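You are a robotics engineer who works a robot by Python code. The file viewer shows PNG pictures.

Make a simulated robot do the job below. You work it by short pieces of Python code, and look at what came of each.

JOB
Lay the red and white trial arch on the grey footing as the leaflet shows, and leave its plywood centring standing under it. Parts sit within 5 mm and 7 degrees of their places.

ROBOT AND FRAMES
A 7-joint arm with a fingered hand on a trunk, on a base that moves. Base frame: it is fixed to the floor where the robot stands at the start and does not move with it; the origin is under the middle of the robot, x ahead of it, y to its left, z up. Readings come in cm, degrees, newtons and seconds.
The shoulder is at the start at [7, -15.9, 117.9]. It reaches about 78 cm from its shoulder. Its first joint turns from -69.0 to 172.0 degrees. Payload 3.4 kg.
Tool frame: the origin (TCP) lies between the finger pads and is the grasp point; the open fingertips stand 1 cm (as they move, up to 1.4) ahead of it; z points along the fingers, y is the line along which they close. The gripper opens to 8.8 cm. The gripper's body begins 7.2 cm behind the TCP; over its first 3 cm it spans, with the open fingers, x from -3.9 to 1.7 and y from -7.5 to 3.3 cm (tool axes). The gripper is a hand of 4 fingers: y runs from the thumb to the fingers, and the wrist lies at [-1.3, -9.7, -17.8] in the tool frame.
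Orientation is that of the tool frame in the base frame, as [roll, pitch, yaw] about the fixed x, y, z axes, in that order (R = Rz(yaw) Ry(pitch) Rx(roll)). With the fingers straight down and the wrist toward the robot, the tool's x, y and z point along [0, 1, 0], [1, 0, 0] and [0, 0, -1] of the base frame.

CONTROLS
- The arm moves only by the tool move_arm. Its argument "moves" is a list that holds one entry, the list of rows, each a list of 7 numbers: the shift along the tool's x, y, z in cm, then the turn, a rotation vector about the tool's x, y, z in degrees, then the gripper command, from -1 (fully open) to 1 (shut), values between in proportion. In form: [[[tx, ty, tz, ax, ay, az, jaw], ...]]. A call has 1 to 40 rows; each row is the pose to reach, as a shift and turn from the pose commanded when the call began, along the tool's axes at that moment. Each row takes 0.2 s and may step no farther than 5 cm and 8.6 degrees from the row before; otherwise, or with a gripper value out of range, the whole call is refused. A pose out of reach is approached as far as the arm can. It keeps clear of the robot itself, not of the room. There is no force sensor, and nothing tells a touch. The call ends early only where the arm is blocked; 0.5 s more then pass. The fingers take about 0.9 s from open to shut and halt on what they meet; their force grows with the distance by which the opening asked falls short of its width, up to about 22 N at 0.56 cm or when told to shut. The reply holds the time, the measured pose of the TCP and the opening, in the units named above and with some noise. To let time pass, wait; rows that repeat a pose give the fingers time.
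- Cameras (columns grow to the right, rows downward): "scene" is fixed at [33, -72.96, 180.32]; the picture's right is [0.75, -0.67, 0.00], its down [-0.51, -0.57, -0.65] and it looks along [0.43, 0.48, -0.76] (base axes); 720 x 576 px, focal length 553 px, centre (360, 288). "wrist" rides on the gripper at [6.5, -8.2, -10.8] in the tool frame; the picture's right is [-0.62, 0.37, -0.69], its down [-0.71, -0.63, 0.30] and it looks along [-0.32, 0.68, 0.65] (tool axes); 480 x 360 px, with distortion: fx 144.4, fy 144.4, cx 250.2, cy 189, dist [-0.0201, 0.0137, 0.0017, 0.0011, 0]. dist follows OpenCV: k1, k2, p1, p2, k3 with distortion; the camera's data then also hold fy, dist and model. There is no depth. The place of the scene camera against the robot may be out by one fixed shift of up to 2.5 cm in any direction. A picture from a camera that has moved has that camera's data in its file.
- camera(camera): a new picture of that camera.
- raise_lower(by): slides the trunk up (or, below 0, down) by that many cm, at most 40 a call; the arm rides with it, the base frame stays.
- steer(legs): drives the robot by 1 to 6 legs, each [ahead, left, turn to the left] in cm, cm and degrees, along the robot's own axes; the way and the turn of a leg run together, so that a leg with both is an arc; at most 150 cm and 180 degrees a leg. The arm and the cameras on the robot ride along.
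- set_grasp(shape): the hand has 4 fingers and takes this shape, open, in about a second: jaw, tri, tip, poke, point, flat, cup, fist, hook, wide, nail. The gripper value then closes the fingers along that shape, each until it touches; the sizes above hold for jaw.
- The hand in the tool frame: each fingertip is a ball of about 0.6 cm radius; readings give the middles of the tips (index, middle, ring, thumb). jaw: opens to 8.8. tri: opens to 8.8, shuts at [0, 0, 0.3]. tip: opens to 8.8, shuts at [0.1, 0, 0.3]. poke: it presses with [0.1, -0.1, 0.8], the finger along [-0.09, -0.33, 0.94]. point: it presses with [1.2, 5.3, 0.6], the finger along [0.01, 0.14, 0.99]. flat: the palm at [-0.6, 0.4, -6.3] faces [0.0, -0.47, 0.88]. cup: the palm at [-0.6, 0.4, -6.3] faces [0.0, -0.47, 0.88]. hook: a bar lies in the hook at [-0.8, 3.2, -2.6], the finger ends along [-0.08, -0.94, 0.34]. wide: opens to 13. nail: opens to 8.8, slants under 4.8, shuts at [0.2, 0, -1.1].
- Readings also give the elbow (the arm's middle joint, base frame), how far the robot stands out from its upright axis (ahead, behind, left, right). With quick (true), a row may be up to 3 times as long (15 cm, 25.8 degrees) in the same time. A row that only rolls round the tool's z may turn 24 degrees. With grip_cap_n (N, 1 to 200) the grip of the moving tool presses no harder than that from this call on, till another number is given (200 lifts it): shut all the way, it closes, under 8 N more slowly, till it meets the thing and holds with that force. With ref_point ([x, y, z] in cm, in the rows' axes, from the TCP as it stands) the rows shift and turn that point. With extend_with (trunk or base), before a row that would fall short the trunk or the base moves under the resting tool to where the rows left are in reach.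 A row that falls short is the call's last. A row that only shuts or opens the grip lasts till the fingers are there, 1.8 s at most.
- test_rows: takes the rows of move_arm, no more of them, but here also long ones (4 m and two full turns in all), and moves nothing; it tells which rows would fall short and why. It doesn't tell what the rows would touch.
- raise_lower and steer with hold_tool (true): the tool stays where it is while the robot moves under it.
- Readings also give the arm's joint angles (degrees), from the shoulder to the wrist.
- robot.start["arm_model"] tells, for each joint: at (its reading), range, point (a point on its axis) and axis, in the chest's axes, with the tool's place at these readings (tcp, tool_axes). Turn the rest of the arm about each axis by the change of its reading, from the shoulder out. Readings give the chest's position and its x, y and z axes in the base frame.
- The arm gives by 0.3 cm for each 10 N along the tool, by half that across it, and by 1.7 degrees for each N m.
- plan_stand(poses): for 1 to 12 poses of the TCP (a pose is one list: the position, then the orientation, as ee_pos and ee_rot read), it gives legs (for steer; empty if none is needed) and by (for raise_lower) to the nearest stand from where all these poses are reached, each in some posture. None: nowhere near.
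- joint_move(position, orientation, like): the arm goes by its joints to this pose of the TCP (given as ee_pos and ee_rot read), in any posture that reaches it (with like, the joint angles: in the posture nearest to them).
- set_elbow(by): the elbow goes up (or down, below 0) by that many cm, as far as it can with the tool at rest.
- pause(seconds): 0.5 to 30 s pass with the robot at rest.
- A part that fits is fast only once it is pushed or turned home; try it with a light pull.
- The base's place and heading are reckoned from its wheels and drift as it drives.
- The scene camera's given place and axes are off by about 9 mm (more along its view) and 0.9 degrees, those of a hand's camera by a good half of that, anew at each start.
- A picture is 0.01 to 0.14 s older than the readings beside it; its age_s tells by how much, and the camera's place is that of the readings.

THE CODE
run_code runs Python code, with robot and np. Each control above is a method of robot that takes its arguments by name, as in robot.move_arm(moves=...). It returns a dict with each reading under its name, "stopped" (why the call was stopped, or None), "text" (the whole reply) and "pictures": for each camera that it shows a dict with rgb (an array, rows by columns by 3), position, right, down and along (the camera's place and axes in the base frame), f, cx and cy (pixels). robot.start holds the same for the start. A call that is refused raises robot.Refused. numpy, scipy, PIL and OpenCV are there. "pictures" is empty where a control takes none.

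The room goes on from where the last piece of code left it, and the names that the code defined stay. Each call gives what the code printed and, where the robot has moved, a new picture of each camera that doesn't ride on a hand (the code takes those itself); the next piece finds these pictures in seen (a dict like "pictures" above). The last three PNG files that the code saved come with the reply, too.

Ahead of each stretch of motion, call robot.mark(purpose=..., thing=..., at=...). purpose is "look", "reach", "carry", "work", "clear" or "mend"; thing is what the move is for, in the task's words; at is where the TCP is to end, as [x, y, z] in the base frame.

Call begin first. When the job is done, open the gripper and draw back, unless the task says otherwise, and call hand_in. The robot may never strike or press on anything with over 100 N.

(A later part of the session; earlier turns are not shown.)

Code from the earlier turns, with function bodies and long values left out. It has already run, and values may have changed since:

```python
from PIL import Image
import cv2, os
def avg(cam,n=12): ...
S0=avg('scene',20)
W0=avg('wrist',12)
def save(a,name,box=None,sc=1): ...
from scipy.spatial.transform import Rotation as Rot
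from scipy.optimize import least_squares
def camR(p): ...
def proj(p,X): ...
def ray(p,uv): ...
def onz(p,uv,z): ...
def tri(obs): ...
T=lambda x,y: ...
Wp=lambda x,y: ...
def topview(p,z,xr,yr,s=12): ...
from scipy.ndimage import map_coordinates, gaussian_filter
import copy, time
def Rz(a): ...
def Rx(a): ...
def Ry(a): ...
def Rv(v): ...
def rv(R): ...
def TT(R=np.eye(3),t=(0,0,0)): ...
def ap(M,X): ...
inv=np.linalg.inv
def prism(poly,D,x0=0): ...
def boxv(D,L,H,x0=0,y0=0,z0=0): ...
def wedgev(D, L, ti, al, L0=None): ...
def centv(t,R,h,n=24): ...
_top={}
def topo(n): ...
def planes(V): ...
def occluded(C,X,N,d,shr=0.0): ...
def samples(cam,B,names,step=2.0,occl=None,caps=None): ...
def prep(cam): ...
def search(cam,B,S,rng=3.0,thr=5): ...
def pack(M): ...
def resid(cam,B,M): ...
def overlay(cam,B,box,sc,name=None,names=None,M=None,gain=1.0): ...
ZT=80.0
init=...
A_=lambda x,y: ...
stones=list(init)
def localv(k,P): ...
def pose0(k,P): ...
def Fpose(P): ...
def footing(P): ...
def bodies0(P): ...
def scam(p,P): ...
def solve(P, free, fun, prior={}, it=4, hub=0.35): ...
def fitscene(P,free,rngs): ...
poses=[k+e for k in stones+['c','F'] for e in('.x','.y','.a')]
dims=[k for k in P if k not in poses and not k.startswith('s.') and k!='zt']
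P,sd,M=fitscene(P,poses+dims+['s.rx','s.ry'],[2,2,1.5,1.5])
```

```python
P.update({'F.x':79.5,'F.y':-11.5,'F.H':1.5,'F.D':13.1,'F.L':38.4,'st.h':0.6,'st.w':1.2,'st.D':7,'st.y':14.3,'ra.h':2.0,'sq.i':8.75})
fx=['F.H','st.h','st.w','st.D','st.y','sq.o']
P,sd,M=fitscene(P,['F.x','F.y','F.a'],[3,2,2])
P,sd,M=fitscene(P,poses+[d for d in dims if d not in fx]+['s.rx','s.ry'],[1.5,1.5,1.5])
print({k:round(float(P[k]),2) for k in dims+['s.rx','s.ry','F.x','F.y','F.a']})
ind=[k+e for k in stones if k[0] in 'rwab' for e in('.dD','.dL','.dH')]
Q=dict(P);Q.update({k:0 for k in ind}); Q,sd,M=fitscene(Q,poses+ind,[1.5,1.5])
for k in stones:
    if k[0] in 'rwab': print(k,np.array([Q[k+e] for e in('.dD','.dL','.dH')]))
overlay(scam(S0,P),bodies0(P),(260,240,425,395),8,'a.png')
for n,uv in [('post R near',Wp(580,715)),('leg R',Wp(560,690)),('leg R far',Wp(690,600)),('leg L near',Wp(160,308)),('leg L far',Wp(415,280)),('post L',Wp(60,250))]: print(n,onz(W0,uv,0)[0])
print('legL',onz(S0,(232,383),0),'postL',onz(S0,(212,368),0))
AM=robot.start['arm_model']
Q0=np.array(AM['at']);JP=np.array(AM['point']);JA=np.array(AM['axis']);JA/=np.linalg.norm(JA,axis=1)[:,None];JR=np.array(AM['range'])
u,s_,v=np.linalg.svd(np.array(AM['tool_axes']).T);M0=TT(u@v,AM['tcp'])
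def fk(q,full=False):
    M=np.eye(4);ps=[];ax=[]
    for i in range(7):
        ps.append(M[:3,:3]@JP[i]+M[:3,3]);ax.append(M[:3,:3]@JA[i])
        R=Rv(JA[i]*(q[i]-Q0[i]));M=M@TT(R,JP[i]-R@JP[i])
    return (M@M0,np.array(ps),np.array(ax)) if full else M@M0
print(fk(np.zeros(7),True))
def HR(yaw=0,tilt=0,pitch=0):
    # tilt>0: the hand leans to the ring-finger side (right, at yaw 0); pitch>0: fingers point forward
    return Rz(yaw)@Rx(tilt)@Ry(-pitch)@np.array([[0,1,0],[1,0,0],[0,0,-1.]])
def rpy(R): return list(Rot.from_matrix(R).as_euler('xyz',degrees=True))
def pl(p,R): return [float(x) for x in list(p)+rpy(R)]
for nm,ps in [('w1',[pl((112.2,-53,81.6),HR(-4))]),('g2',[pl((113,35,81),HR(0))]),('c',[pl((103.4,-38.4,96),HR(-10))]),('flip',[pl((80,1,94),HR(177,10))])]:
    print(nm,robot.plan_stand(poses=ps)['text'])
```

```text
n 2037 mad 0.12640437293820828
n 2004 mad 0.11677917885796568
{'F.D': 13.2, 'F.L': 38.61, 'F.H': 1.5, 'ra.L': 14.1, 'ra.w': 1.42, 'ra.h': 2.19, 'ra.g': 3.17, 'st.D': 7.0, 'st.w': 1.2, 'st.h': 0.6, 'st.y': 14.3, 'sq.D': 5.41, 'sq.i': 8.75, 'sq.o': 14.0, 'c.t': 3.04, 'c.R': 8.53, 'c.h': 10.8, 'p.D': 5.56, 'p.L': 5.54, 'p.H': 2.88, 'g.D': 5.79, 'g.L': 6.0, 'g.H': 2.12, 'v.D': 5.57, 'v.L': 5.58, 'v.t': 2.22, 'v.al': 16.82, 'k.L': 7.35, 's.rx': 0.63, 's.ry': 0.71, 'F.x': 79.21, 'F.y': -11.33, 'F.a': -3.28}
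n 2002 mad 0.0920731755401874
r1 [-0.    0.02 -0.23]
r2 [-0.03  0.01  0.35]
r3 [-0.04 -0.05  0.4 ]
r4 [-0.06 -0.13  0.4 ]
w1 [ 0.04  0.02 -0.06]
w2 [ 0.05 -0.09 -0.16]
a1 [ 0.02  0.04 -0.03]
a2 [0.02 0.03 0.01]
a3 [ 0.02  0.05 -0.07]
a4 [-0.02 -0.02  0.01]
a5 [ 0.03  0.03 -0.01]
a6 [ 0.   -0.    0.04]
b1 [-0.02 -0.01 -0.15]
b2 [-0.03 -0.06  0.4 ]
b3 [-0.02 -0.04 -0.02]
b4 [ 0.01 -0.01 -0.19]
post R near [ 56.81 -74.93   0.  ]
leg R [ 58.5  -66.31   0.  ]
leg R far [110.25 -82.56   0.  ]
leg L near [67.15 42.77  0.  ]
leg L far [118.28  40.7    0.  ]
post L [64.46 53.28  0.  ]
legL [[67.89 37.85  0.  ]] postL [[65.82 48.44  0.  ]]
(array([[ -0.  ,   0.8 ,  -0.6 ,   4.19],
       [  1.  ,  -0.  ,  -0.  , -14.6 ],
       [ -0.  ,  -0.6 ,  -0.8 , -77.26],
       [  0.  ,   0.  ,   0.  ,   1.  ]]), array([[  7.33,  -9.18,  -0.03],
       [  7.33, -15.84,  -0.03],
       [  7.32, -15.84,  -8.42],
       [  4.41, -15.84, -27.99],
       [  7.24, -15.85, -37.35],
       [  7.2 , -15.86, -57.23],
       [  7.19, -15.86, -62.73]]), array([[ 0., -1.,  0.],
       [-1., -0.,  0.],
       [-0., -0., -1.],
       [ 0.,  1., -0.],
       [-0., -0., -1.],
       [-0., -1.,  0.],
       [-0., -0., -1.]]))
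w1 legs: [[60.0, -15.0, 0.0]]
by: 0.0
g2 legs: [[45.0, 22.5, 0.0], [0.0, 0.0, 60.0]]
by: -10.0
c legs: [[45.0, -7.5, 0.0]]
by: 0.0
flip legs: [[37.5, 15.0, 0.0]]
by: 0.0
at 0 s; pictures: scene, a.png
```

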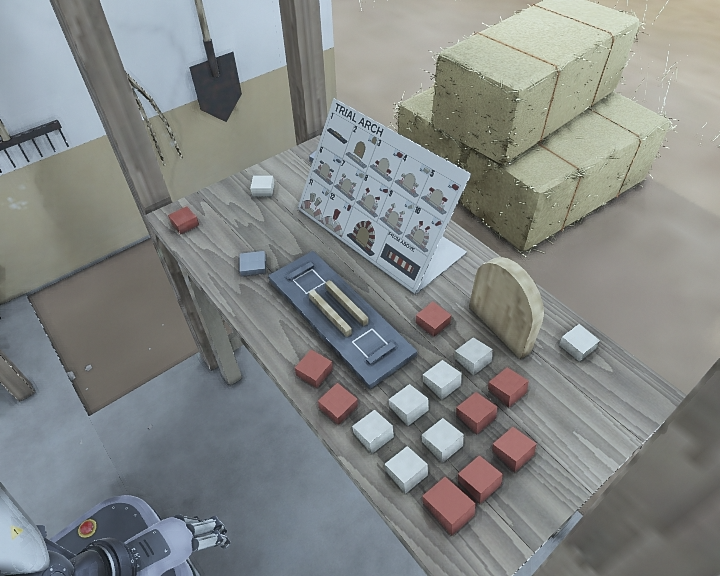

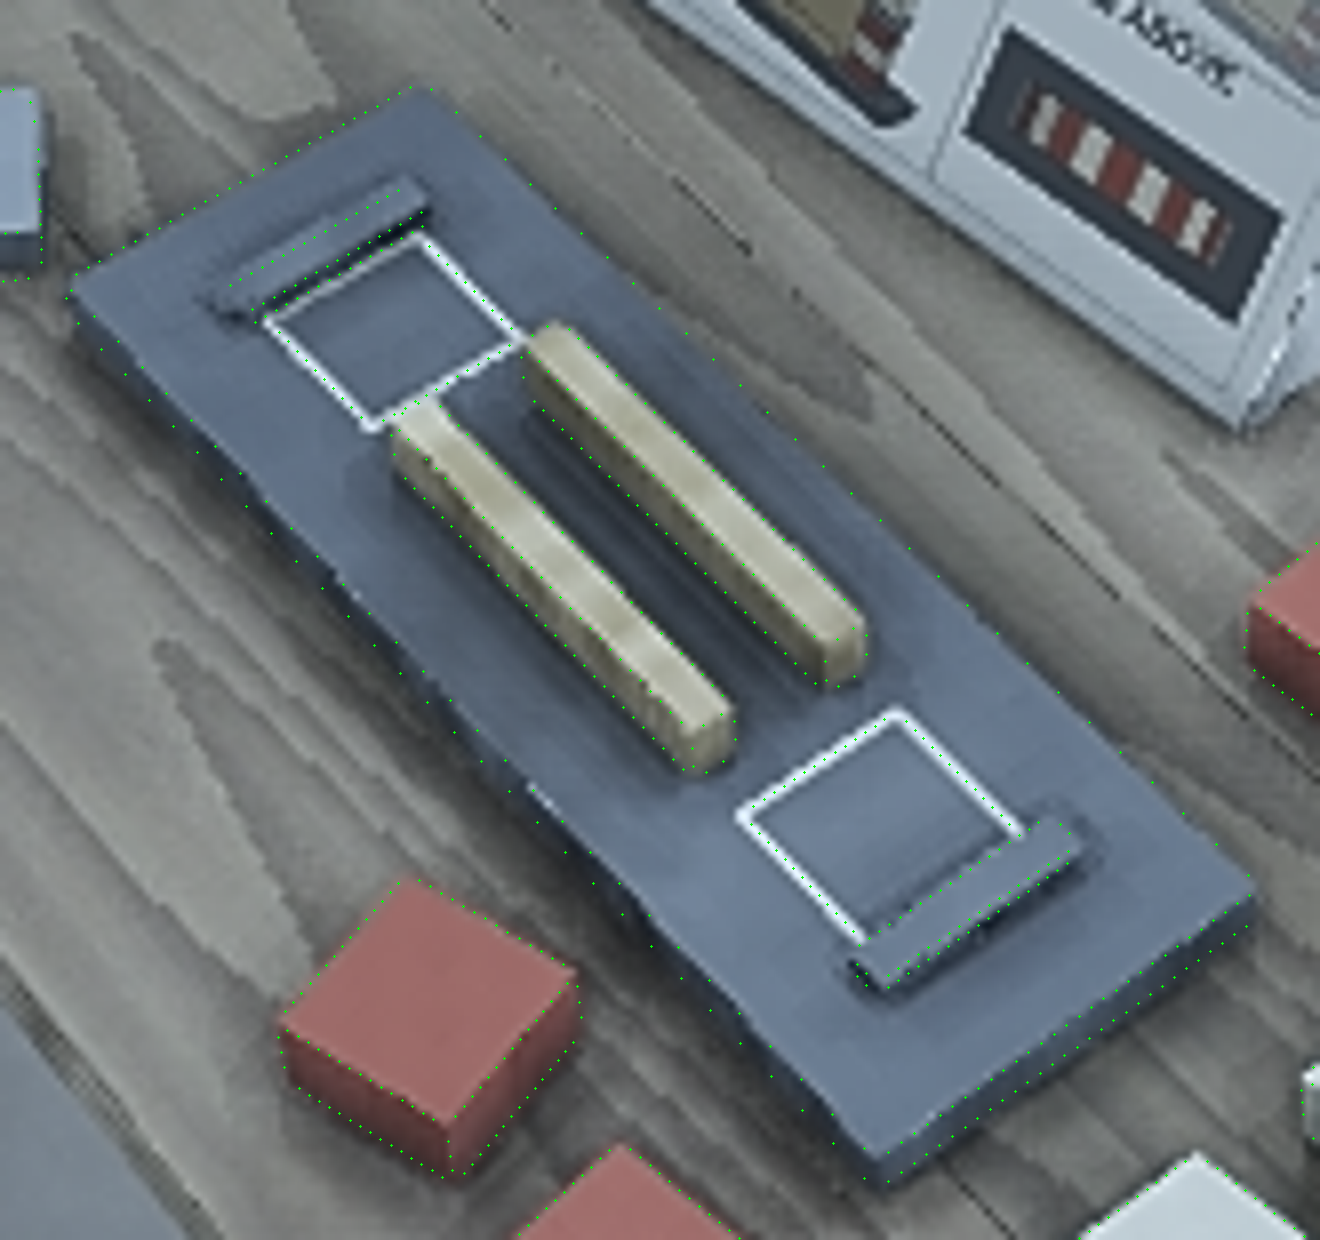

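```python
Mz,PZ,AZ=fk(np.zeros(7),True)
SH=PZ[1].copy(); EL=PZ[3]-SH; WR=PZ[5]-SH
WT=ap(inv(Mz),PZ[5]); print('wrist in tool',WT)
q4s=np.linspace(11.8,144,600); fo=WR-EL
d4=np.array([np.linalg.norm(EL+Ry(a)@fo) for a in q4s]); print(d4[[0,80,150,-1]],q4s[[0,80,150,-1]])
def ikall(Mc,npsi=72):
    # Mc: tool pose in the chest frame -> all (q, elbow) by swivel
    w=ap(Mc,WT)-SH; d=np.linalg.norm(w)
    if d>d4[0] or d<d4[-1]: return np.zeros((0,7)),np.zeros((0,3))
    q4=np.interp(d,d4[::-1],q4s[::-1]); w0=EL+Ry(q4)@fo
    a=np.cross(w0,w); R0=Rot.from_rotvec(a/np.linalg.norm(a)*np.arctan2(np.linalg.norm(a),w0@w))
    Rs=Rot.from_rotvec(np.linspace(0,2*np.pi,npsi,endpoint=False)[:,None]*w/d)*R0
    e=Rs.as_euler('YXZ',degrees=True); s1=-e; s2=-np.c_[e[:,0]+180,180-e[:,1],e[:,2]+180]
    Rw=(Rs*Rot.from_matrix(Ry(q4))).inv()*Rot.from_matrix(Mc[:3,:3]@Mz[:3,:3].T)
    e=Rw.as_euler('ZYZ',degrees=True); w1=-e; w2=-np.c_[e[:,0]+180,-e[:,1],e[:,2]+180]
    out=np.concatenate([np.c_[s,np.full(npsi,q4),ww] for s in(s1,s2) for ww in(w1,w2)])
    out=(out+180)%360-180
    el=np.tile(Rs.apply(EL)+SH,(4,1))
    return out,el
def margin(q): return np.minimum(q-JR[:,0],JR[:,1]-q).min(-1)
def chest(st): return TT(Rz(st[2]),(st[0],st[1],st[3]))@TT(t=(-0.3,0,0))
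import warnings; warnings.filterwarnings('ignore')
def best(st,M,br=None):
    q,el=ikall(inv(chest(st))@M)
    if not len(q): return -99,None
    m=margin(q); m=np.minimum(m,(q[:,3]-12)*0.9)
    el=ap(chest(st),el); m=np.where(el[:,2]>100,m,-50)
    if br is not None: m=np.where(np.sign(q[:,5])==br,m,-60)
    i=m.argmax(); return m[i],q[i]
q,el=ikall(fk(Q0)); i=abs(q-Q0).sum(1).argmin(); print(q[i],Q0)
F=Fpose(P); fa=P['F.a']
def vposes():
    L={}
    for k,ph in [('a1',10),('a4',10),('a5',30),('b2',20),('b3',30),('b4',30),('key',40)]:
        L['pick'+k]=TT(HR(fa,ph),(P[k+'.x'],P[k+'.y'],82))
    for k,ph in enumerate([10,15,20,30,35]):
        an=np.radians(16.36*(k+.5)); 
        L['R%d'%k]=TT(HR(fa,ph-16.36*k),ap(F,(0,-11.5*np.cos(an),10.5+11.5*np.sin(an))))
        L['L%d'%k]=TT(HR(fa+180,ph-16.36*k),ap(F,(0,11.5*np.cos(an),10.5+11.5*np.sin(an))))
    L['K']=TT(HR(fa,-42),ap(F,(0,0,24)))
    return L
VP=vposes(); res=[]
t0=time.time()
for h in(-30,0,30,60,90):
  for sx in(36,42,48,52):
    for sy in(-45,-35,-25,-15,-5):
      for z in(108,115,121):
        o=Rz(h)@SH; st=(sx-o[0],sy-o[1],h,z)
        m=[best(st,M)[0] for M in VP.values()]
        res.append((min(m),np.mean(m),h,sx,sy,z,list(VP)[int(np.argmin(m))]))
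res.sort(reverse=True); print(time.time()-t0)
for r in res[:25]: print(r)
for h in(-30,0,30,60,90): print([r for r in res if r[2]==h][0])
```

```text
wrist in tool [ -1.26  -9.69 -17.78]
[57.49 56.78 55.05 23.14] [ 11.8   29.46  44.91 144.  ]
[ 163.27    4.26  -74.52  123.2  -114.85   57.34   65.03] [ 162.06    4.05  -75.13  123.19 -113.82   58.44   64.32]
4.405131101608276
(np.float64(7.978974323276418), np.float64(25.65110595499172), 30, 42, -25, 115, 'picka1')
(np.float64(7.697455984194676), np.float64(23.66297719388655), 60, 42, -25, 115, 'picka1')
(np.float64(7.469520049099913), np.float64(21.818457525525464), 90, 42, -25, 115, 'picka1')
(np.float64(7.336560210488187), np.float64(26.11247237558087), 0, 42, -25, 115, 'L0')
(np.float64(0.7145939136029256), np.float64(24.50320248174767), 0, 42, -25, 108, 'picka1')
(np.float64(0.4266346963061096), np.float64(22.188792573424003), 30, 42, -25, 108, 'picka1')
(np.float64(0.11383213860983687), np.float64(20.498572312576876), 60, 42, -25, 108, 'picka1')
(np.float64(-18.446772248085438), np.float64(21.586993446890247), -30, 42, -25, 108, 'L0')
(np.float64(-18.6356965709964), np.float64(19.947696426130495), -30, 42, -25, 115, 'L0')
(-99, np.float64(23.322895967756736), 30, 48, -35, 121, 'L0')
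(-99, np.float64(22.482876436512104), 60, 48, -35, 121, 'L0')
(-99, np.float64(22.400842226113085), 30, 48, -25, 121, 'R1')
(-99, np.float64(21.17431426535655), 0, 48, -25, 121, 'R1')
(-99, np.float64(20.36872120982036), 0, 48, -35, 121, 'L0')
(-99, np.float64(19.78662681689767), 30, 42, -25, 121, 'pickb4')
(-99, np.float64(18.689346744912893), 90, 48, -35, 121, 'L0')
(-99, np.float64(18.564585616854018), 60, 42, -25, 121, 'pickb4')
(-99, np.float64(18.509023992934505), 0, 42, -25, 121, 'pickb4')
(-99, np.float64(18.433011186478616), 30, 42, -35, 121, 'L0')
(-99, np.float64(17.633848879395135), 60, 42, -35, 121, 'L0')
(-99, np.float64(16.608153563344096), 90, 42, -25, 121, 'pickb4')
(-99, np.float64(16.459830784065403), 0, 42, -35, 121, 'L0')
(-99, np.float64(15.448295907742285), 90, 42, -35, 121, 'L0')
(-99, np.float64(14.64422316345342), -30, 48, -25, 121, 'R1')
(-99, np.float64(14.592856689482382), 90, 42, -25, 108, 'picka1')
(np.float64(-18.446772248085438), np.float64(21.586993446890247), -30, 42, -25, 108, 'L0')
(np.float64(7.336560210488187), np.float64(26.11247237558087), 0, 42, -25, 115, 'L0')
(np.float64(7.978974323276418), np.float64(25.65110595499172), 30, 42, -25, 115, 'picka1')
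(np.float64(7.697455984194676), np.float64(23.66297719388655), 60, 42, -25, 115, 'picka1')
(np.float64(7.469520049099913), np.float64(21.818457525525464), 90, 42, -25, 115, 'picka1')
at 0 s; pictures: none, as the robot has not moved
```

```python
def Rp(k,ph): an=np.radians(16.36*(k+.5)); return TT(HR(fa,ph-16.36*k),ap(F,(0,-11.5*np.cos(an),10.5+11.5*np.sin(an))))
def Lp(k,ph,mode):
    an=np.radians(16.36*(k+.5)); p=ap(F,(0,11.5*np.cos(an),10.5+11.5*np.sin(an)))
    if mode=='placeflip': return TT(HR(fa+180,ph-16.36*k),p)
    if mode=='pickflip': return TT(HR(fa,-(ph-16.36*k)),p)
    if mode=='over': return TT(HR(fa,ph-(180-16.36*(k+1))),p)
def Pk(k,ph,flip=False): return TT(HR(fa+180,-ph) if flip else HR(fa,ph),(P[k+'.x'],P[k+'.y'],82))
optA={'pa3':Pk('a3',15),'R0':Rp(0,15),'pa1':Pk('a1',10,1),'L0':Lp(0,10,'pickflip'),'pb2':Pk('b2',20),'R1':Rp(1,20),'pb3':Pk('b3',10,1),'L1':Lp(1,10,'pickflip'),
 'pa4':Pk('a4',25),'R2':Rp(2,25),'pa2':Pk('a2',12,1),'L2':Lp(2,12,'pickflip'),'pb1':Pk('b1',30),'R3':Rp(3,30),'pb4':Pk('b4',42),'L3':Lp(3,42,'over'),
 'pa6':Pk('a6',35),'R4':Rp(4,35),'pa5':Pk('a5',42),'L4':Lp(4,42,'over'),'pk':Pk('key',40),'K':VP['K']}
optB={'pa3':Pk('a3',15),'R0':Rp(0,15),'pa1':Pk('a1',15),'L0':Lp(0,5,'placeflip'),'pb2':Pk('b2',20),'R1':Rp(1,20),'pb3':Pk('b3',10),'L1':Lp(1,10,'placeflip'),
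 'pa4':Pk('a4',25),'R2':Rp(2,25),'pa2':Pk('a2',20),'L2':Lp(2,20,'placeflip'),'pb1':Pk('b1',30),'R3':Rp(3,30),'pb4':Pk('b4',30),'L3':Lp(3,30,'placeflip'),
 'pa6':Pk('a6',35),'R4':Rp(4,35),'pa5':Pk('a5',35),'L4':Lp(4,35,'placeflip'),'pk':Pk('key',40),'K':VP['K']}
from scipy.optimize import minimize
def optst(L,h,x0):
    def f(x):
        o=Rz(h)@SH; st=(x[0]-o[0],x[1]-o[1],h,min(x[2],121)); m=np.array([best(st,M)[0] for M in L.values()])
        d=np.array([np.linalg.norm(ap(M,WT)-[x[0],x[1],min(x[2],121)]) for M in L.values()])
        m=np.where(m==-99,-5-3*np.maximum(d-57.4,23.2-d),m)
        return 4*np.log(np.exp(-m/4).sum())+max(0,st[0]-43)*3
    r=minimize(f,x0,method='Nelder-Mead',options=dict(maxfev=120,initial_simplex=np.array(x0)+np.r_[np.zeros((1,3)),np.eye(3)*4]))
    x=r.x; o=Rz(h)@SH; return np.array((x[0]-o[0],x[1]-o[1],h,min(x[2],121))),r.fun,x
for nm,L in(('A',optA),('B',optB)):
    for h in(0,30,60):
        st,f,x=optst(L,h,[43,-28,113]); print(nm,st,x,round(f,1),{k:int(best(st,M)[0]) for k,M in L.items()})
    st,f,x=optst(L,0,[43,-28,113])
    for k,M in L.items(): print(k,ap(M,WT),np.round(best(st,M)[1]) if best(st,M)[1] is not None else None)
```

```text
A [34.81 -6.9   0.   99.95] [ 42.14 -22.74  99.95] -3.3 {'pa3': 29, 'R0': 13, 'pa1': 26, 'L0': 33, 'pb2': 43, 'R1': 16, 'pb3': 10, 'L1': 32, 'pa4': 60, 'R2': 21, 'pa2': 27, 'L2': 26, 'pb1': 43, 'R3': 22, 'pb4': 12, 'L3': 5, 'pa6': 38, 'R4': 21, 'pa5': 28, 'L4': 15, 'pk': 35, 'K': 16}
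A [ 23.58 -18.95  30.   109.38] [ 37.84 -29.   109.38] -9.1 {'pa3': 42, 'R0': 17, 'pa1': 35, 'L0': 41, 'pb2': 39, 'R1': 20, 'pb3': 17, 'L1': 45, 'pa4': 52, 'R2': 25, 'pa2': 27, 'L2': 35, 'pb1': 49, 'R3': 27, 'pb4': 22, 'L3': 11, 'pa6': 40, 'R4': 26, 'pa5': 31, 'L4': 21, 'pk': 32, 'K': 27}
A [ 20.12 -30.67  60.   115.78] [ 37.51 -32.24 115.78] -14.0 {'pa3': 45, 'R0': 20, 'pa1': 40, 'L0': 48, 'pb2': 38, 'R1': 21, 'pb3': 23, 'L1': 45, 'pa4': 48, 'R2': 23, 'pa2': 28, 'L2': 39, 'pb1': 50, 'R3': 22, 'pb4': 23, 'L3': 21, 'pa6': 38, 'R4': 25, 'pa5': 37, 'L4': 30, 'pk': 37, 'K': 31}
pa3 [ 73.55 -44.56  98.85] [141.   7. -37. 107.  89. -44. -95.]
R0 [ 68.55 -27.95 110.49] [151.  74.  47. 130. -93. -62.  65.]
pa1 [ 74.89 -40.59  99.73] [144.   4. -31. 110.   5. -74. 144.]
L0 [ 70.29   2.43 111.37] [131.  11.  71. 104.  90.  82. -91.]
pb2 [ 82.   -56.17  98.28] [117.  21. -43.  61.  81. -61. -69.]
R1 [ 68.8  -23.6  114.44] [152.  63.  53. 127. -90. -71.  66.]
pb3 [ 82.9  -60.37  99.73] [ 113.   33.  -33.   40.   -1. -104.  132.]
L1 [ 69.95  -3.55 114.31] [135.  24.  72. 111. -89. -71.  93.]
pa4 [ 82.49 -47.92  97.58] [106.  71.  65.  79. -62. -41.   7.]
R2 [ 69.1  -18.32 117.32] [147.  52.  62. 122. -89. -81.  66.]
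pa2 [ 83.97 -41.76  99.66] [131.   6. -29.  84.  10. -88. 145.]
L2 [ 69.6   -9.56 115.71] [139.  35.  69. 118. -87. -59.  95.]
pb1 [ 72.76 -58.33  96.77] [126.  23. -49.  81.  84. -72. -81.]
R3 [ 69.44 -12.37 118.89] [ 142.   40.   70.  116.   91.   93. -115.]
pb4 [ 72.04 -70.79  94.37] [ 98.  49. -44.  26.  92. -92. -55.]
L3 [ 70.84  11.99 108.21] [ 143.  -17.   55.   85.   94.  109. -133.]
pa6 [ 63.56 -59.02  95.84] [ 81. 108.  89.  96. -44. -51. -17.]
R4 [ 69.8   -6.11 119.  ] [149.  25.  63. 109. -84. -93.  62.]
pa5 [ 54.35 -60.08  94.37] [ 141.   34.  -66.  104.   71.  -85. -100.]
L4 [ 70.52   6.51 113.98] [ 151.   -5.   56.   94.  101.   99. -126.]
pk [ 55.3  -69.19  94.81] [ 67. 112.  91.  76. -21. -68. -41.]
K [ 70.16   0.17 119.56] [ 151.   11.   62.   99.   99.   98. -124.]
B [ 33.63  -8.47   0.   114.92] [ 40.96 -24.31 114.92] -4.8 {'pa3': 45, 'R0': 11, 'pa1': 13, 'L0': 10, 'pb2': 31, 'R1': 11, 'pb3': 57, 'L1': 19, 'pa4': 48, 'R2': 13, 'pa2': 29, 'L2': 23, 'pb1': 52, 'R3': 18, 'pb4': 15, 'L3': 24, 'pa6': 53, 'R4': 26, 'pa5': 44, 'L4': 23, 'pk': 47, 'K': 25}
B [ 27.34 -16.23  30.   120.  ] [ 41.61 -26.29 120.  ] -6.2 {'pa3': 48, 'R0': 12, 'pa1': 16, 'L0': 14, 'pb2': 30, 'R1': 11, 'pb3': 56, 'L1': 26, 'pa4': 46, 'R2': 13, 'pa2': 32, 'L2': 28, 'pb1': 51, 'R3': 18, 'pb4': 16, 'L3': 29, 'pa6': 49, 'R4': 27, 'pa5': 42, 'L4': 27, 'pk': 46, 'K': 32}
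B [ 24.16 -24.62  60.   120.1 ] [ 41.54 -26.19 120.1 ] -6.1 {'pa3': 48, 'R0': 12, 'pa1': 16, 'L0': 14, 'pb2': 30, 'R1': 11, 'pb3': 50, 'L1': 26, 'pa4': 46, 'R2': 13, 'pa2': 32, 'L2': 28, 'pb1': 51, 'R3': 18, 'pb4': 16, 'L3': 29, 'pa6': 45, 'R4': 23, 'pa5': 40, 'L4': 25, 'pk': 31, 'K': 26}
pa3 [ 73.55 -44.56  98.85] [ 121.   26.  -17.   98.  108.  -31. -125.]
R0 [ 68.55 -27.95 110.49] [ 148.   -8.  -11.  132.  133.  -32. -122.]
pa1 [ 55.31 -43.46  98.85] [  91.  -10.  -53.  131.  138.  -95. -124.]
L0 [ 89.7    2.28 111.24] [  98.  -12.   56.   38.  -32. -104. -131.]
pb2 [ 82.   -56.17  98.28] [ 88.  19. -46.  47. 107. -60. -73.]
R1 [ 68.8  -23.6  114.44] [ 157.   11.    6.  133. -143.  -16.  142.]
pb3 [ 63.4  -61.75  99.29] [113.  36. -43.  83. -84.  56.  63.]
L1 [ 89.45  -2.15 114.59] [ 107.   -3.   53.   54.  -22.  -95. -137.]
pa4 [ 82.49 -47.92  97.58] [106.  26. -11.  66.  81. -38. -83.]
R2 [ 69.1  -18.32 117.32] [ 127.   49.   55.  130. -114.  -72.   85.]
pa2 [ 64.34 -45.45  98.28] [ 112.    8.  -37.  114.  121.  -65. -123.]
L2 [ 89.23  -5.88 117.15] [ 115.    2.   47.   62.  -12.  -92. -145.]
pb1 [ 72.76 -58.33  96.77] [104.  32. -30.  70.  91. -61. -91.]
R3 [ 69.44 -12.37 118.89] [150.  18.  37. 125. -95. -58.  89.]
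pb4 [ 72.2  -67.94  96.77] [ 75.  40. -50.  29. 115. -79. -70.]
L3 [ 88.98 -10.29 118.89] [ 118.   11.   50.   69.  -13.  -90. -148.]
pa6 [ 63.56 -59.02  95.84] [ 73.  94.  69.  86. -14. -33. -50.]
R4 [ 69.8   -6.11 119.  ] [143.  11.  47. 117. -92. -74.  84.]
pa5 [ 54.44 -58.48  95.84] [ 120.   46.  -43.   99.   84.  -69. -118.]
L4 [ 88.62 -16.55 119.  ] [ 108.   27.   69.   75.  -25.  -91. -146.]
pk [ 55.3  -69.19  94.81] [ 39.  94.  87.  65.  10. -59. -70.]
K [ 70.16   0.17 119.56] [138.   2.  53. 107. -88. -88.  77.]
at 0 s; pictures: none, as the robot has not moved
```

```python
def pierpick(k,n,tilt,z=81.5): return TT(HR(P[k+'.a']+90*n,tilt),(P[k+'.x'],P[k+'.y'],z))
def pierplace(side,lev,tilt): return TT(HR(fa,tilt),ap(F,(0,side*11.5,1.5+2.75*lev)))
L1={'pc':TT(HR(P['c.a']),(P['c.x'],P['c.y'],96.3)),'pc_up':TT(HR(P['c.a']),(P['c.x'],P['c.y'],104)),'C':TT(HR(fa),ap(F,(0,0,16.3))),'Cup':TT(HR(fa),ap(F,(0,0,22))),
 'r3':pierpick('r3',0,8),'R0':pierplace(-1,0,8),'L0':pierplace(1,0,-14),'w1':pierpick('w1',0,8),'w1up':pierpick('w1',0,8,87),'R1':pierplace(-1,1,8)}
for h in(30,45,60,75):
    for sh in [(49,-40,112),(50,-42,112),(51,-42,116),(52,-42,118),(51,-45,108)]:
        o=Rz(h)@SH; st=np.array((sh[0]-o[0],sh[1]-o[1],h,sh[2]))
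        print(st,{k:int(best(st,M)[0]) for k,M in L1.items()},[[int(best(st,pierpick(k,n,-14))[0]) for n in(-1,0,1,2)] for k in('r1','r2')])
L=[robot.camera(camera='wrist') for i in range(10)]
print(L[0].keys())
print(np.array([np.r_[l['pictures']['wrist']['position'],l['pictures']['wrist']['along']*100] for l in L]))
t=robot.test_rows(moves=[[[0,20,0,0,0,0,-1],[0,20,10,0,0,90,-1],[0,20,10,0,0,170,-1]]]); print(t['text'],t.keys())
```

```text
[ 34.73 -29.95  30.   112.  ] {'pc': 48, 'pc_up': 39, 'C': 27, 'Cup': 30, 'r3': 36, 'R0': 8, 'L0': 23, 'w1': 14, 'w1up': 23, 'R1': 6} [[32, 6, 0, 30], [16, -99, -99, 14]]
[ 35.73 -31.95  30.   112.  ] {'pc': 47, 'pc_up': 38, 'C': 30, 'Cup': 32, 'r3': 35, 'R0': 9, 'L0': 19, 'w1': 27, 'w1up': 33, 'R1': 7} [[30, 9, 0, 31], [18, -99, -99, 14]]
[ 36.73 -31.95  30.   116.  ] {'pc': 48, 'pc_up': 42, 'C': 28, 'Cup': 29, 'r3': 37, 'R0': 12, 'L0': 18, 'w1': 26, 'w1up': 34, 'R1': 9} [[30, 13, 5, 33], [21, -99, -99, 17]]
[ 37.73 -31.95  30.   118.  ] {'pc': 46, 'pc_up': 42, 'C': 27, 'Cup': 27, 'r3': 37, 'R0': 13, 'L0': 17, 'w1': 27, 'w1up': 37, 'R1': 10} [[30, 16, 6, 34], [22, 2, -99, 18]]
[ 36.73 -34.95  30.   108.  ] {'pc': 43, 'pc_up': 35, 'C': 35, 'Cup': 30, 'r3': 32, 'R0': 9, 'L0': 13, 'w1': 40, 'w1up': 43, 'R1': 7} [[27, 11, -99, 31], [19, -99, -99, 12]]
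[ 32.62 -33.98  45.   112.  ] {'pc': 35, 'pc_up': 30, 'C': 27, 'Cup': 29, 'r3': 36, 'R0': 8, 'L0': 32, 'w1': 15, 'w1up': 24, 'R1': 6} [[34, 6, 0, 30], [16, -99, -99, 14]]
[ 33.62 -35.98  45.   112.  ] {'pc': 39, 'pc_up': 30, 'C': 30, 'Cup': 29, 'r3': 35, 'R0': 9, 'L0': 29, 'w1': 27, 'w1up': 33, 'R1': 7} [[37, 9, 0, 31], [18, -99, -99, 14]]
[ 34.62 -35.98  45.   116.  ] {'pc': 38, 'pc_up': 34, 'C': 28, 'Cup': 29, 'r3': 37, 'R0': 12, 'L0': 28, 'w1': 26, 'w1up': 35, 'R1': 9} [[38, 13, 5, 33], [21, -99, -99, 17]]
[ 35.62 -35.98  45.   118.  ] {'pc': 36, 'pc_up': 35, 'C': 27, 'Cup': 27, 'r3': 37, 'R0': 13, 'L0': 28, 'w1': 28, 'w1up': 37, 'R1': 10} [[38, 16, 6, 34], [22, 2, -99, 18]]
[ 34.62 -38.98  45.   108.  ] {'pc': 34, 'pc_up': 27, 'C': 32, 'Cup': 29, 'r3': 32, 'R0': 9, 'L0': 24, 'w1': 40, 'w1up': 43, 'R1': 7} [[32, 11, -99, 31], [19, -99, -99, 12]]
[ 31.62 -38.43  60.   112.  ] {'pc': 42, 'pc_up': 36, 'C': 27, 'Cup': 22, 'r3': 36, 'R0': 8, 'L0': 40, 'w1': 15, 'w1up': 24, 'R1': 6} [[34, 6, 0, 30], [16, -99, -99, 14]]
[ 32.62 -40.43  60.   112.  ] {'pc': 39, 'pc_up': 34, 'C': 30, 'Cup': 24, 'r3': 35, 'R0': 9, 'L0': 37, 'w1': 27, 'w1up': 34, 'R1': 7} [[37, 9, 0, 31], [18, -99, -99, 14]]
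[ 33.62 -40.43  60.   116.  ] {'pc': 43, 'pc_up': 34, 'C': 28, 'Cup': 28, 'r3': 37, 'R0': 12, 'L0': 37, 'w1': 26, 'w1up': 35, 'R1': 9} [[40, 13, 4, 33], [21, -99, -99, 17]]
[ 34.62 -40.43  60.   118.  ] {'pc': 42, 'pc_up': 38, 'C': 27, 'Cup': 27, 'r3': 37, 'R0': 13, 'L0': 37, 'w1': 28, 'w1up': 37, 'R1': 10} [[41, 16, 6, 34], [22, 2, -99, 18]]
[ 33.62 -43.43  60.   108.  ] {'pc': 32, 'pc_up': 31, 'C': 28, 'Cup': 23, 'r3': 32, 'R0': 9, 'L0': 33, 'w1': 41, 'w1up': 43, 'R1': 7} [[32, 11, -99, 31], [19, -99, -99, 12]]
[ 31.8  -42.98  75.   112.  ] {'pc': 49, 'pc_up': 47, 'C': 17, 'Cup': 12, 'r3': 36, 'R0': 8, 'L0': 48, 'w1': 16, 'w1up': 25, 'R1': 6} [[34, 6, 0, 30], [15, -99, -99, 14]]
[ 32.8  -44.98  75.   112.  ] {'pc': 46, 'pc_up': 44, 'C': 20, 'Cup': 15, 'r3': 35, 'R0': 9, 'L0': 44, 'w1': 28, 'w1up': 34, 'R1': 7} [[38, 9, 0, 31], [18, -99, -99, 14]]
[ 33.8  -44.98  75.   116.  ] {'pc': 47, 'pc_up': 44, 'C': 26, 'Cup': 20, 'r3': 37, 'R0': 12, 'L0': 43, 'w1': 27, 'w1up': 35, 'R1': 9} [[40, 13, 4, 33], [21, -99, -99, 17]]
[ 34.8  -44.98  75.   118.  ] {'pc': 45, 'pc_up': 42, 'C': 27, 'Cup': 21, 'r3': 37, 'R0': 13, 'L0': 42, 'w1': 29, 'w1up': 38, 'R1': 10} [[42, 16, 6, 34], [22, 2, -99, 18]]
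[ 33.8  -47.98  75.   108.  ] {'pc': 41, 'pc_up': 40, 'C': 21, 'Cup': 17, 'r3': 32, 'R0': 9, 'L0': 39, 'w1': 41, 'w1up': 44, 'R1': 7} [[32, 11, -99, 31], [19, -99, -99, 11]]
dict_keys(['stopped', 'text', 'taken', 'pictures'])
[[ 19.02 -36.94 120.43  68.48 -32.48 -65.23]
 [ 19.02 -36.94 120.43  68.48 -32.48 -65.23]
 [ 19.02 -36.94 120.43  68.48 -32.48 -65.23]
 [ 19.02 -36.94 120.43  68.48 -32.48 -65.23]
 [ 19.02 -36.94 120.43  68.48 -32.48 -65.23]
 [ 19.02 -36.94 120.43  68.48 -32.48 -65.23]
 [ 19.02 -36.94 120.43  68.48 -32.48 -65.23]
 [ 19.02 -36.94 120.43  68.48 -32.48 -65.23]
 [ 19.02 -36.94 120.43  68.48 -32.48 -65.23]
 [ 19.02 -36.94 120.43  68.48 -32.48 -65.23]]
would fall short: row 2, 3 (row 2: joint 2, 7 at its end (1 is at the shoulder); short by 2.0 cm and 19.0 degrees; another posture of the arm reaches the last pose; with extend_with the robot looks for a place from which the rows are in reach)
fingertips at the last pose, as now bent (base frame): [[42.6, -44.8, 99.4], [42.3, -43.5, 99.3], [42.0, -42.1, 99.6], [52.3, -42.6, 99.5]] dict_keys(['stopped', 'text', 'would fall short', 'fingertips at the last pose, as now bent (base frame)', 'pictures'])
at 0 s; pictures: scene
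```

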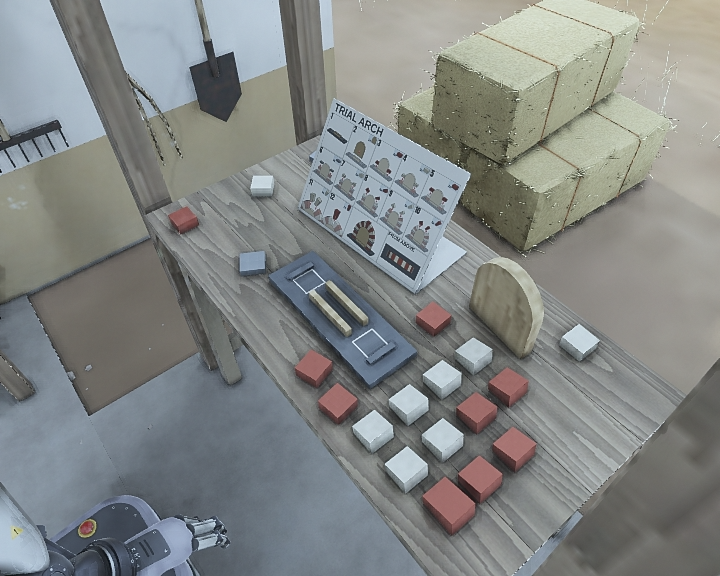

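```python
def Tof(r): return TT(Rot.from_euler('xyz',r['ee_rot'],degrees=True).as_matrix(),r['ee_pos'])
def rel(T0,T1,j):
    D=inv(T0)@T1; return [float(x) for x in np.r_[D[:3,3],rv(D[:3,:3]),j]]
def up(M,dz): M=M.copy(); M[2,3]+=dz; return M
def atz(M,z): M=M.copy(); M[2,3]=z; return M
cur=robot.start
def emul(st,Ts,stnow=(0,0,0,117.94)):
    X=chest(stnow)@inv(chest(st)); T0=Tof(cur)
    t=robot.test_rows(moves=[[rel(T0,X@T,-1) for T in Ts]]); return t['text'].split('\n')[0]
def chain(*Ms):
    out=[]
    for M,z in Ms: out+=[atz(M,z),M,atz(M,z)]
    return out
for st in [(37.7,-32,30,118),(36.5,-35,40,118),(35,-38,50,118),(34.6,-40.4,60,118)]:
  for n in(0,-1):
    Ts=chain((L1['pc'],105),(L1['C'],105),(L1['r3'],104),(L1['R0'],92),(pierpick('r1',n,-14),92),(L1['L0'],104),(L1['w1'],100),(L1['R1'],95))
    print(st,n,emul(st,Ts))
```

```text
Traceback (most recent call last):
  File "code12", line 18, in <module>
    print(st,n,emul(st,Ts))
               ~~~~^^^^^^^
  File "code12", line 10, in emul
    t=robot.test_rows(moves=[[rel(T0,X@T,-1) for T in Ts]]); return t['text'].split('\n')[0]
Refused: row 21 goes too far
at 0 s; pictures: scene
```

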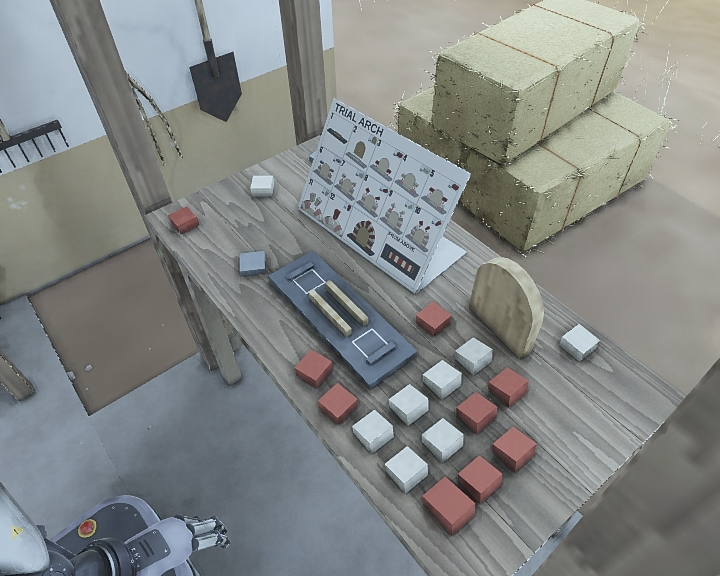

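```python
t0=time.time()
for st in [(37.7,-32,30,118),(36.5,-35,40,118),(35,-38,50,118),(34.6,-40.4,60,118)]:
  for n in(0,-1):
    Ts=[L1['pc'],L1['Cup'],L1['C'],L1['r3'],L1['R0'],pierpick('r1',n,-14),L1['L0'],L1['w1up'],L1['w1'],L1['R1']]
    print(st,n,emul(st,Ts))
print(time.time()-t0)
```

```text
(37.7, -32, 30, 118) 0 every row is in reach
(37.7, -32, 30, 118) -1 would fall short: row 6, 7 (row 6: joint 6, 7 at its end (1 is at the shoulder); short by 3.6 cm and 20.0 degrees; another posture of the arm reaches the last pose; with extend_with the robot looks for a place from which the rows are in reach)
(36.5, -35, 40, 118) 0 every row is in reach
(36.5, -35, 40, 118) -1 would fall short: row 6, 7 (row 6: joint 6, 7 at its end (1 is at the shoulder); short by 3.8 cm and 21.0 degrees; another posture of the arm reaches the last pose; with extend_with the robot looks for a place from which the rows are in reach)
(35, -38, 50, 118) 0 every row is in reach
(35, -38, 50, 118) -1 would fall short: row 6, 7 (row 6: joint 6, 7 at its end (1 is at the shoulder); short by 3.5 cm and 20.0 degrees; another posture of the arm reaches the last pose; with extend_with the robot looks for a place from which the rows are in reach)
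(34.6, -40.4, 60, 118) 0 would fall short: row 2, 3, 4 (row 2: the arm would meet the robot's body; short by 16.8 cm and 3.0 degrees; another posture of the arm reaches the last pose; with extend_with the robot looks for a place from which the rows are in reach)
(34.6, -40.4, 60, 118) -1 would fall short: row 2, 3, 4, 6, 7 (row 2: the arm would meet the robot's body; short by 16.8 cm and 3.0 degrees; another posture of the arm reaches the last pose; with extend_with the robot looks for a place from which the rows are in reach)
13.112563371658325
at 0 s; pictures: scene
```

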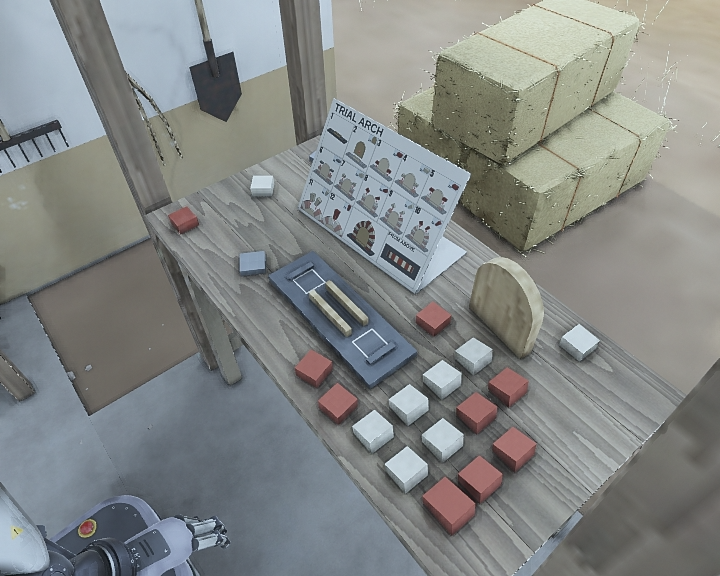

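```python
def Tcam(p): return TT(camR(p),p['position'])
TTC=inv(Tof(robot.start))@Tcam(W0); print(TTC)
def arc(st0,st1):
    th=st1[2]-st0[2]; d=(Rz(-st0[2]-th/2)@np.array([st1[0]-st0[0],st1[1]-st0[1],0]))[:2]
    k=1 if abs(th)<1e-3 else 2*np.sin(np.radians(th/2))/np.radians(th)
    return [float(d[0]/k),float(d[1]/k),float(th)]
def show(r): print(r['stopped'],r['clock'],r['ee_pos'],r['ee_rot'],r['gripper_width'],r['joint angles'],'el',r['elbow'],r['robot x, y, heading'],r['chest position'])
robot.mark(purpose='reach',thing='plywood centring',at=[84.3,-53.5,109.6])
cur=robot.steer(legs=[arc((0,0,0),(37,-33.5,35))]); print(cur['text'])
W1=avg('wrist',8); S1=avg('scene',4)
save(W1['rgb'],'w.png',None,3)
print(inv(Tof(cur))@Tcam(W1))
```

```text
[[ -0.62  -0.72  -0.32   6.59]
 [  0.37  -0.63   0.68  -8.21]
 [ -0.69   0.3    0.65 -10.79]
 [  0.     0.     0.     1.  ]]
clock: 2.9
ee_pos: [84.18, -52.67, 109.63]
ee_rot: [179.8, -0.1, 125.2]
gripper_width: 8.77
shape: jaw
fingertips: [[0.47, 4.9, 0.19], [-0.78, 5.04, 0.29], [-2.33, 5.02, -0.01], [-0.02, -5.02, 0.08]]
joint angles: [162.4, 3.5, -75.4, 123.8, -113.9, 58.5, 64.0]
elbow: [62.18, -40.28, 144.26]
trunk travel left (down, up): [-80.1, 3.9]
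robot x, y, heading: [36.82, -32.98, 35.5]
stands out: [33.7, 26.0, 26.0, 49.7]
chest position: [36.92, -33.13, 117.87]
chest axes: [[0.8167, 0.577, 0.0003], [-0.577, 0.8167, 0.0015], [0.0006, -0.0014, 1.0]]
[[ -0.62  -0.72  -0.32   6.56]
 [  0.37  -0.63   0.68  -8.28]
 [ -0.69   0.3    0.65 -10.79]
 [  0.     0.     0.     1.  ]]
at 3 s; pictures: scene, w.png
```

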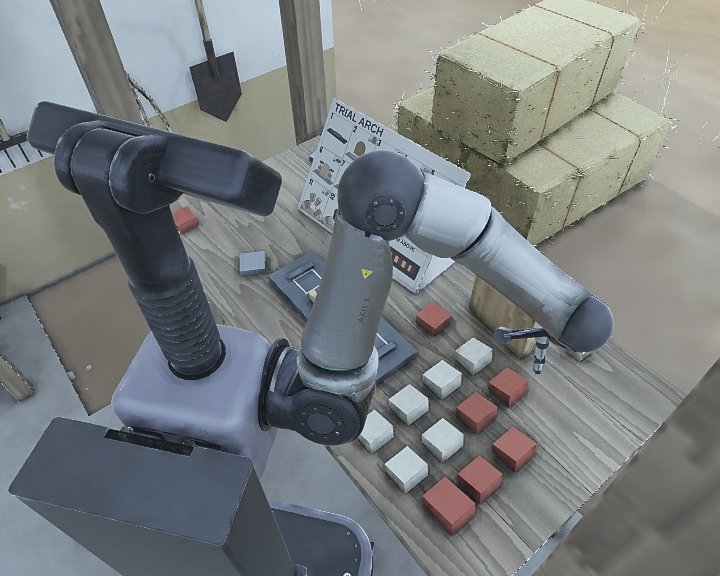

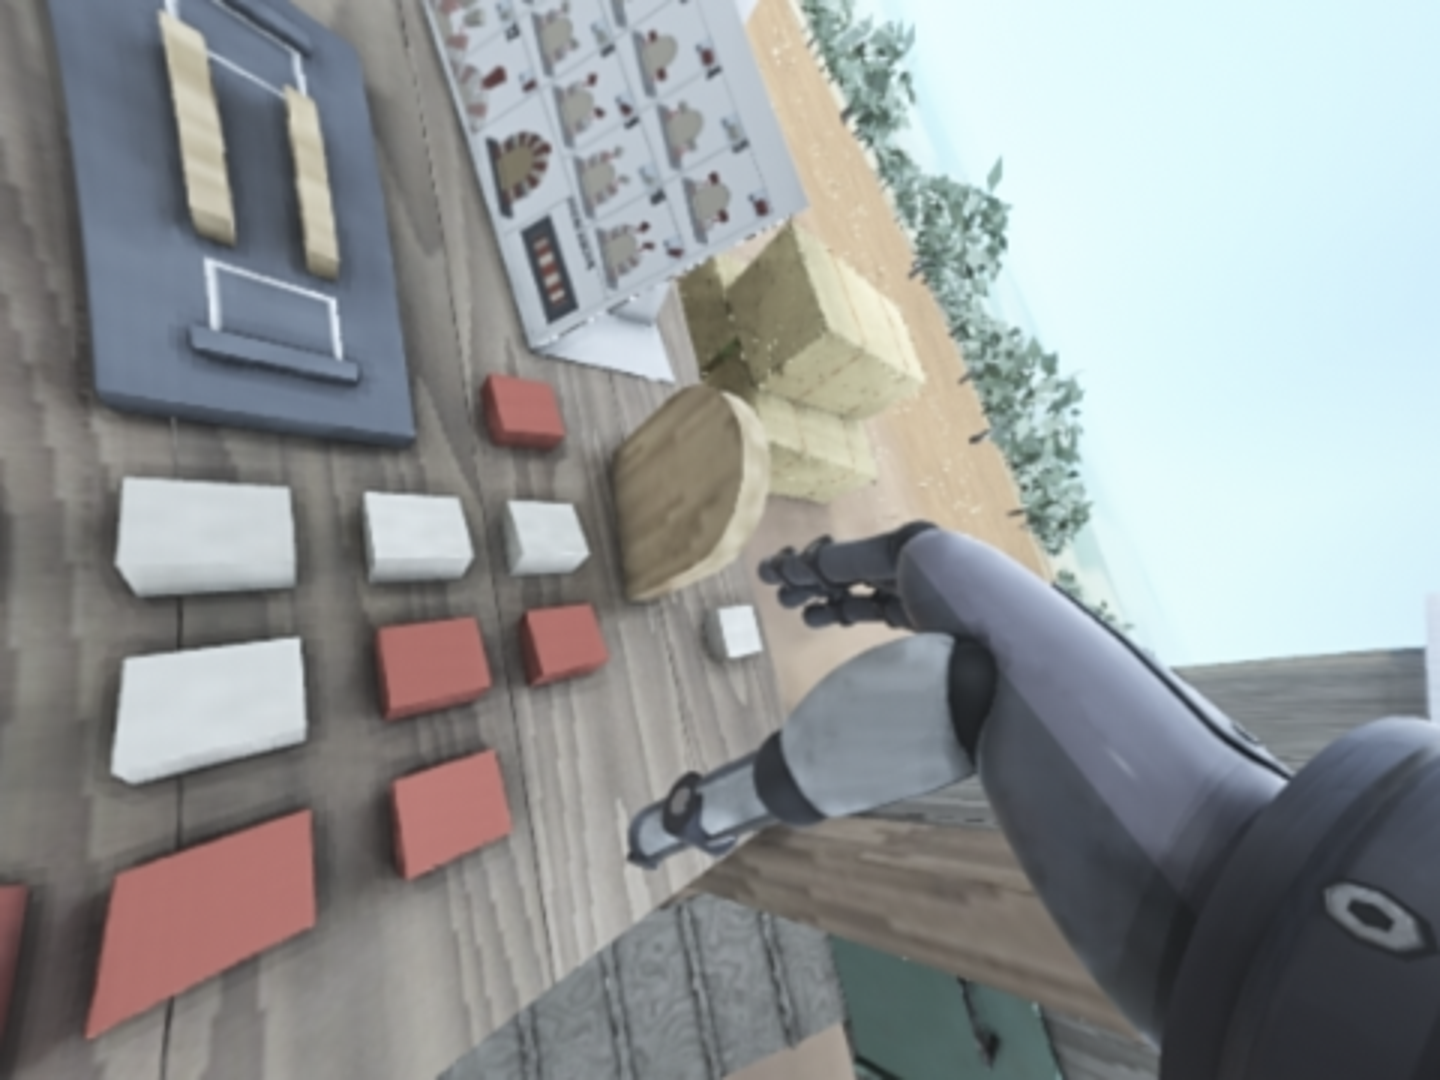

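```python
D6=('.x','.y','.z','.rx','.ry','.rz')
def d6(P,k): return TT(Rv([P.get(k+e,0) for e in D6[3:]]),[P.get(k+e,0) for e in D6[:3]])
def TWB(P,s):
    c=np.array([80,-20,0.]); R=Rz(P.get('o%d.a'%s,0)); return TT(R,c-R@c+[P.get('o%d.x'%s,0),P.get('o%d.y'%s,0),P.get('o.z',0)+P.get('o%d.z'%s,0)])
TTC=inv(Tof(robot.start))@Tcam(W0); T2=inv(Tof(cur))@Tcam(W1)
TTC=TT(Rot.from_matrix([TTC[:3,:3],T2[:3,:3]]).mean().as_matrix(),[6.54,-8.23,-10.79])
def handmask(p,tips):
    m=np.zeros((360,480),np.uint8)
    poly=np.array([(885,545),(915,510),(970,525),(1060,575),(1290,765),(1380,705),(1440,705),(1440,1080),(1145,1080),(1145,1020),(1040,930),(965,790),(900,815),(800,840),(745,800),(745,740),(800,690),(885,630)])/3
    cv2.fillPoly(m,[poly.astype(np.int32)],1)
    c=dict(p); c['position']=TTC[:3,3]; c['right'],c['down'],c['along']=TTC[:3,:3].T
    uv=proj(c,np.array(tips))
    for u,root,r in zip(uv,[(305,185),(305,195),(305,203),(265,258)],[11,10,10,14]):
        cv2.line(m,tuple(int(x) for x in u),root,1,2*r)
    return m>0
views=[]; state={k:'t' for k in stones+['c']}; NOM={}; stand=1
def addview(p,r,kind='w',st=None,stt=None):
    prep(p)
    if kind=='w': p['mask']=handmask(p,r['fingertips'])
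    v=dict(cam=p,kind=kind,stand=stand if st is None else st,state=dict(state if stt is None else stt),id='v%d'%len(views),r={k:x for k,x in r.items() if k!='pictures'})
    v['TB']=Tcam(p)@inv(TTC) if kind=='w' else Tof(r)
    views.append(v); return v
def vtool(v,P): return TWB(P,v['stand'])@v['TB']@d6(P,v['id'])
def vcam(v,P):
    if v['kind']=='s': return scam(v['cam'],P)
    T=vtool(v,P)@TTC@d6(P,'w'); q=dict(v['cam']); q['position']=T[:3,3]; q['right'],q['down'],q['along']=T[:3,:3].T
    q['f']=q['f']*(1+P.get('w.f',0)/100); q['fy']=q['f']; return q
def opose(k,s,P,v=None):
    if s=='t': return pose0(k,P)
    if s[0]=='h': return vtool(v,P)@NOM[k+s]@d6(P,k+s)
    return Fpose(P)@NOM[k+s]@d6(P,k+s)
def vbodies(v,P,only=None):
    B=footing(P)
    for k,s in v['state'].items():
        if only is None or k in only: B[k]=ap(opose(k,s,P,v),localv(k,P))
    return B
SKIP=set()
def vmeasure(v,P,rng,names=None):
    c=vcam(v,P);B=vbodies(v,P); S=samples(c,B,[k for k in (names or B) if k not in SKIP],step=2.0 if v['kind']=='s' else 2.5)
    M=search(c,B,S,rng); v['M']=pack(M) if M and len(M['S']) else None
def vres(v,P): return resid(vcam(v,P),vbodies(v,P,v['M']['g']),v['M'])
def affects(k,v):
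    h=k.split('.')[0]
    if h[0]=='v' and h[1:].isdigit(): return h==v['id']
    if h=='s': return v['kind']=='s'
    if h=='w': return v['kind']=='w'
    if h[0]=='o' and h[1:].isdigit(): return v['stand']==int(h[1:])
    if h in v['state'] and k.split('.')[1] in('x','y','a'): return v['state'][h]=='t' and h in v['M']['g']
    if h in NOM: return any(h==n+s and n in v['M']['g'] for n,s in v['state'].items())
    return True
def bundle(P,vs,free,prior,rngs,names=None,verbose=True):
    P=dict(P)
    for k in free: P.setdefault(k,0.0)
    pr={k:prior.get(k,(P[k],3)) for k in free}
    for rng in rngs:
        for v in vs: vmeasure(v,P,rng,names)
        us=[v for v in vs if v['M']]
        rs=[vres(v,P) for v in us]; o=np.cumsum([0]+[len(r) for r in rs]); r=np.concatenate(rs); w=np.concatenate([v['M']['w']*v.get('wt',1) for v in us])
        J=np.zeros((len(r),len(free)))
        for i,k in enumerate(free):
            Q=dict(P);Q[k]+=1e-3
            for n,v in enumerate(us):
                if affects(k,v): J[o[n]:o[n+1],i]=(vres(v,Q)-rs[n])/1e-3
        pw=np.array([1/pr[k][1]**2 for k in free]); p0=np.array([P[k]-pr[k][0] for k in free]); d=np.zeros(len(free))
        for hub in np.geomspace(rng/1.5,max(0.35,rng/6),8):
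            W=w/(1+((r+J@d)/hub)**2); Hh=(J*W[:,None]).T@J+np.diag(pw); d=-np.linalg.solve(Hh,J.T@(W*r)+pw*p0)
        for k,x in zip(free,d): P[k]+=x
    rr=r+J@d
    if verbose: print('mad',[(v['id'],o[n+1].item()-o[n].item(),round(float(np.median(abs(rr[o[n]:o[n+1]]))),2)) for n,v in enumerate(us)])
    return P,dict(zip(free,np.sqrt(np.diag(inv(Hh)))))
def pp(P,ks,sd=None): print(' '.join('%s=%.2f'%(k,P.get(k,0))+('(%.2f)'%sd[k] if sd and k in sd else '') for k in ks))
vS0=addview(S0,robot.start,'s',0); vW0=addview(W0,robot.start,'w',0); vW1=addview(W1,cur,'w',1)
def pnp(v,P,X,uv,free):
    def f(x):
        Q=dict(P);Q.update(zip(free,x)); return (proj(vcam(v,Q),X)-uv).ravel()
    s=least_squares(f,[P.get(k,0) for k in free]); Q=dict(P);Q.update(zip(free,s.x)); print(s.x,s.fun); return Q
F=Fpose(P)
X=np.r_[ap(F,[(-6.6,-19.3,0),(6.6,-19.3,0),(-2.7,-8.75,0),(2.7,-8.75,0)]),[(P['w1.x'],P['w1.y'],82.7),(P['b4.x'],P['b4.y'],83),(P['r3.x'],P['r3.y'],82.7)]]
P=pnp(vW1,P,X,np.array([(97,390),(414,436),(207,262),(332,300),(740,631),(455,812),(527,405)])/3,['o1.x','o1.y','o.z','o1.a'])
for e in 'xya': P['o0.'+e]=P['o1.'+e]
P,sd=bundle(P,[vW1],['o1.x','o1.y','o.z','o1.a','w.rx','w.ry','w.rz'],{},[4,3,2])
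P,sd=bundle(P,[vW0],['o0.x','o0.y','o0.a'],{},[3,2,2])
pp(P,['o0.x','o0.y','o0.a','o1.x','o1.y','o.z','o1.a','w.rx','w.ry','w.rz'])
def vshow(v,name,box=(0,0,480,360),sc=3.4,M=False): return overlay(vcam(v,P),vbodies(v,P),box,sc,name,M=v['M'] if M else None)
vshow(vW1,'a.png',(0,0,300,360),4.5);vshow(vW0,'b.png',(130,0,310,230),6);
```

```text
[ 2.35 -0.77 -1.89  0.03] [-0.65 -0.58  0.01 -0.06  0.87  0.39 -0.08  0.4  -0.04 -0.57  0.43  0.22 -0.55  0.15]
mad [('v2', 1067, 0.2)]
mad [('v1', 545, 0.29)]
o0.x=1.77 o0.y=0.27 o0.a=-0.33 o1.x=2.39 o1.y=0.05 o.z=-1.56 o1.a=-0.06 w.rx=-0.75 w.ry=-0.02 w.rz=-0.77
at 3 s; pictures: a.png, b.png
```

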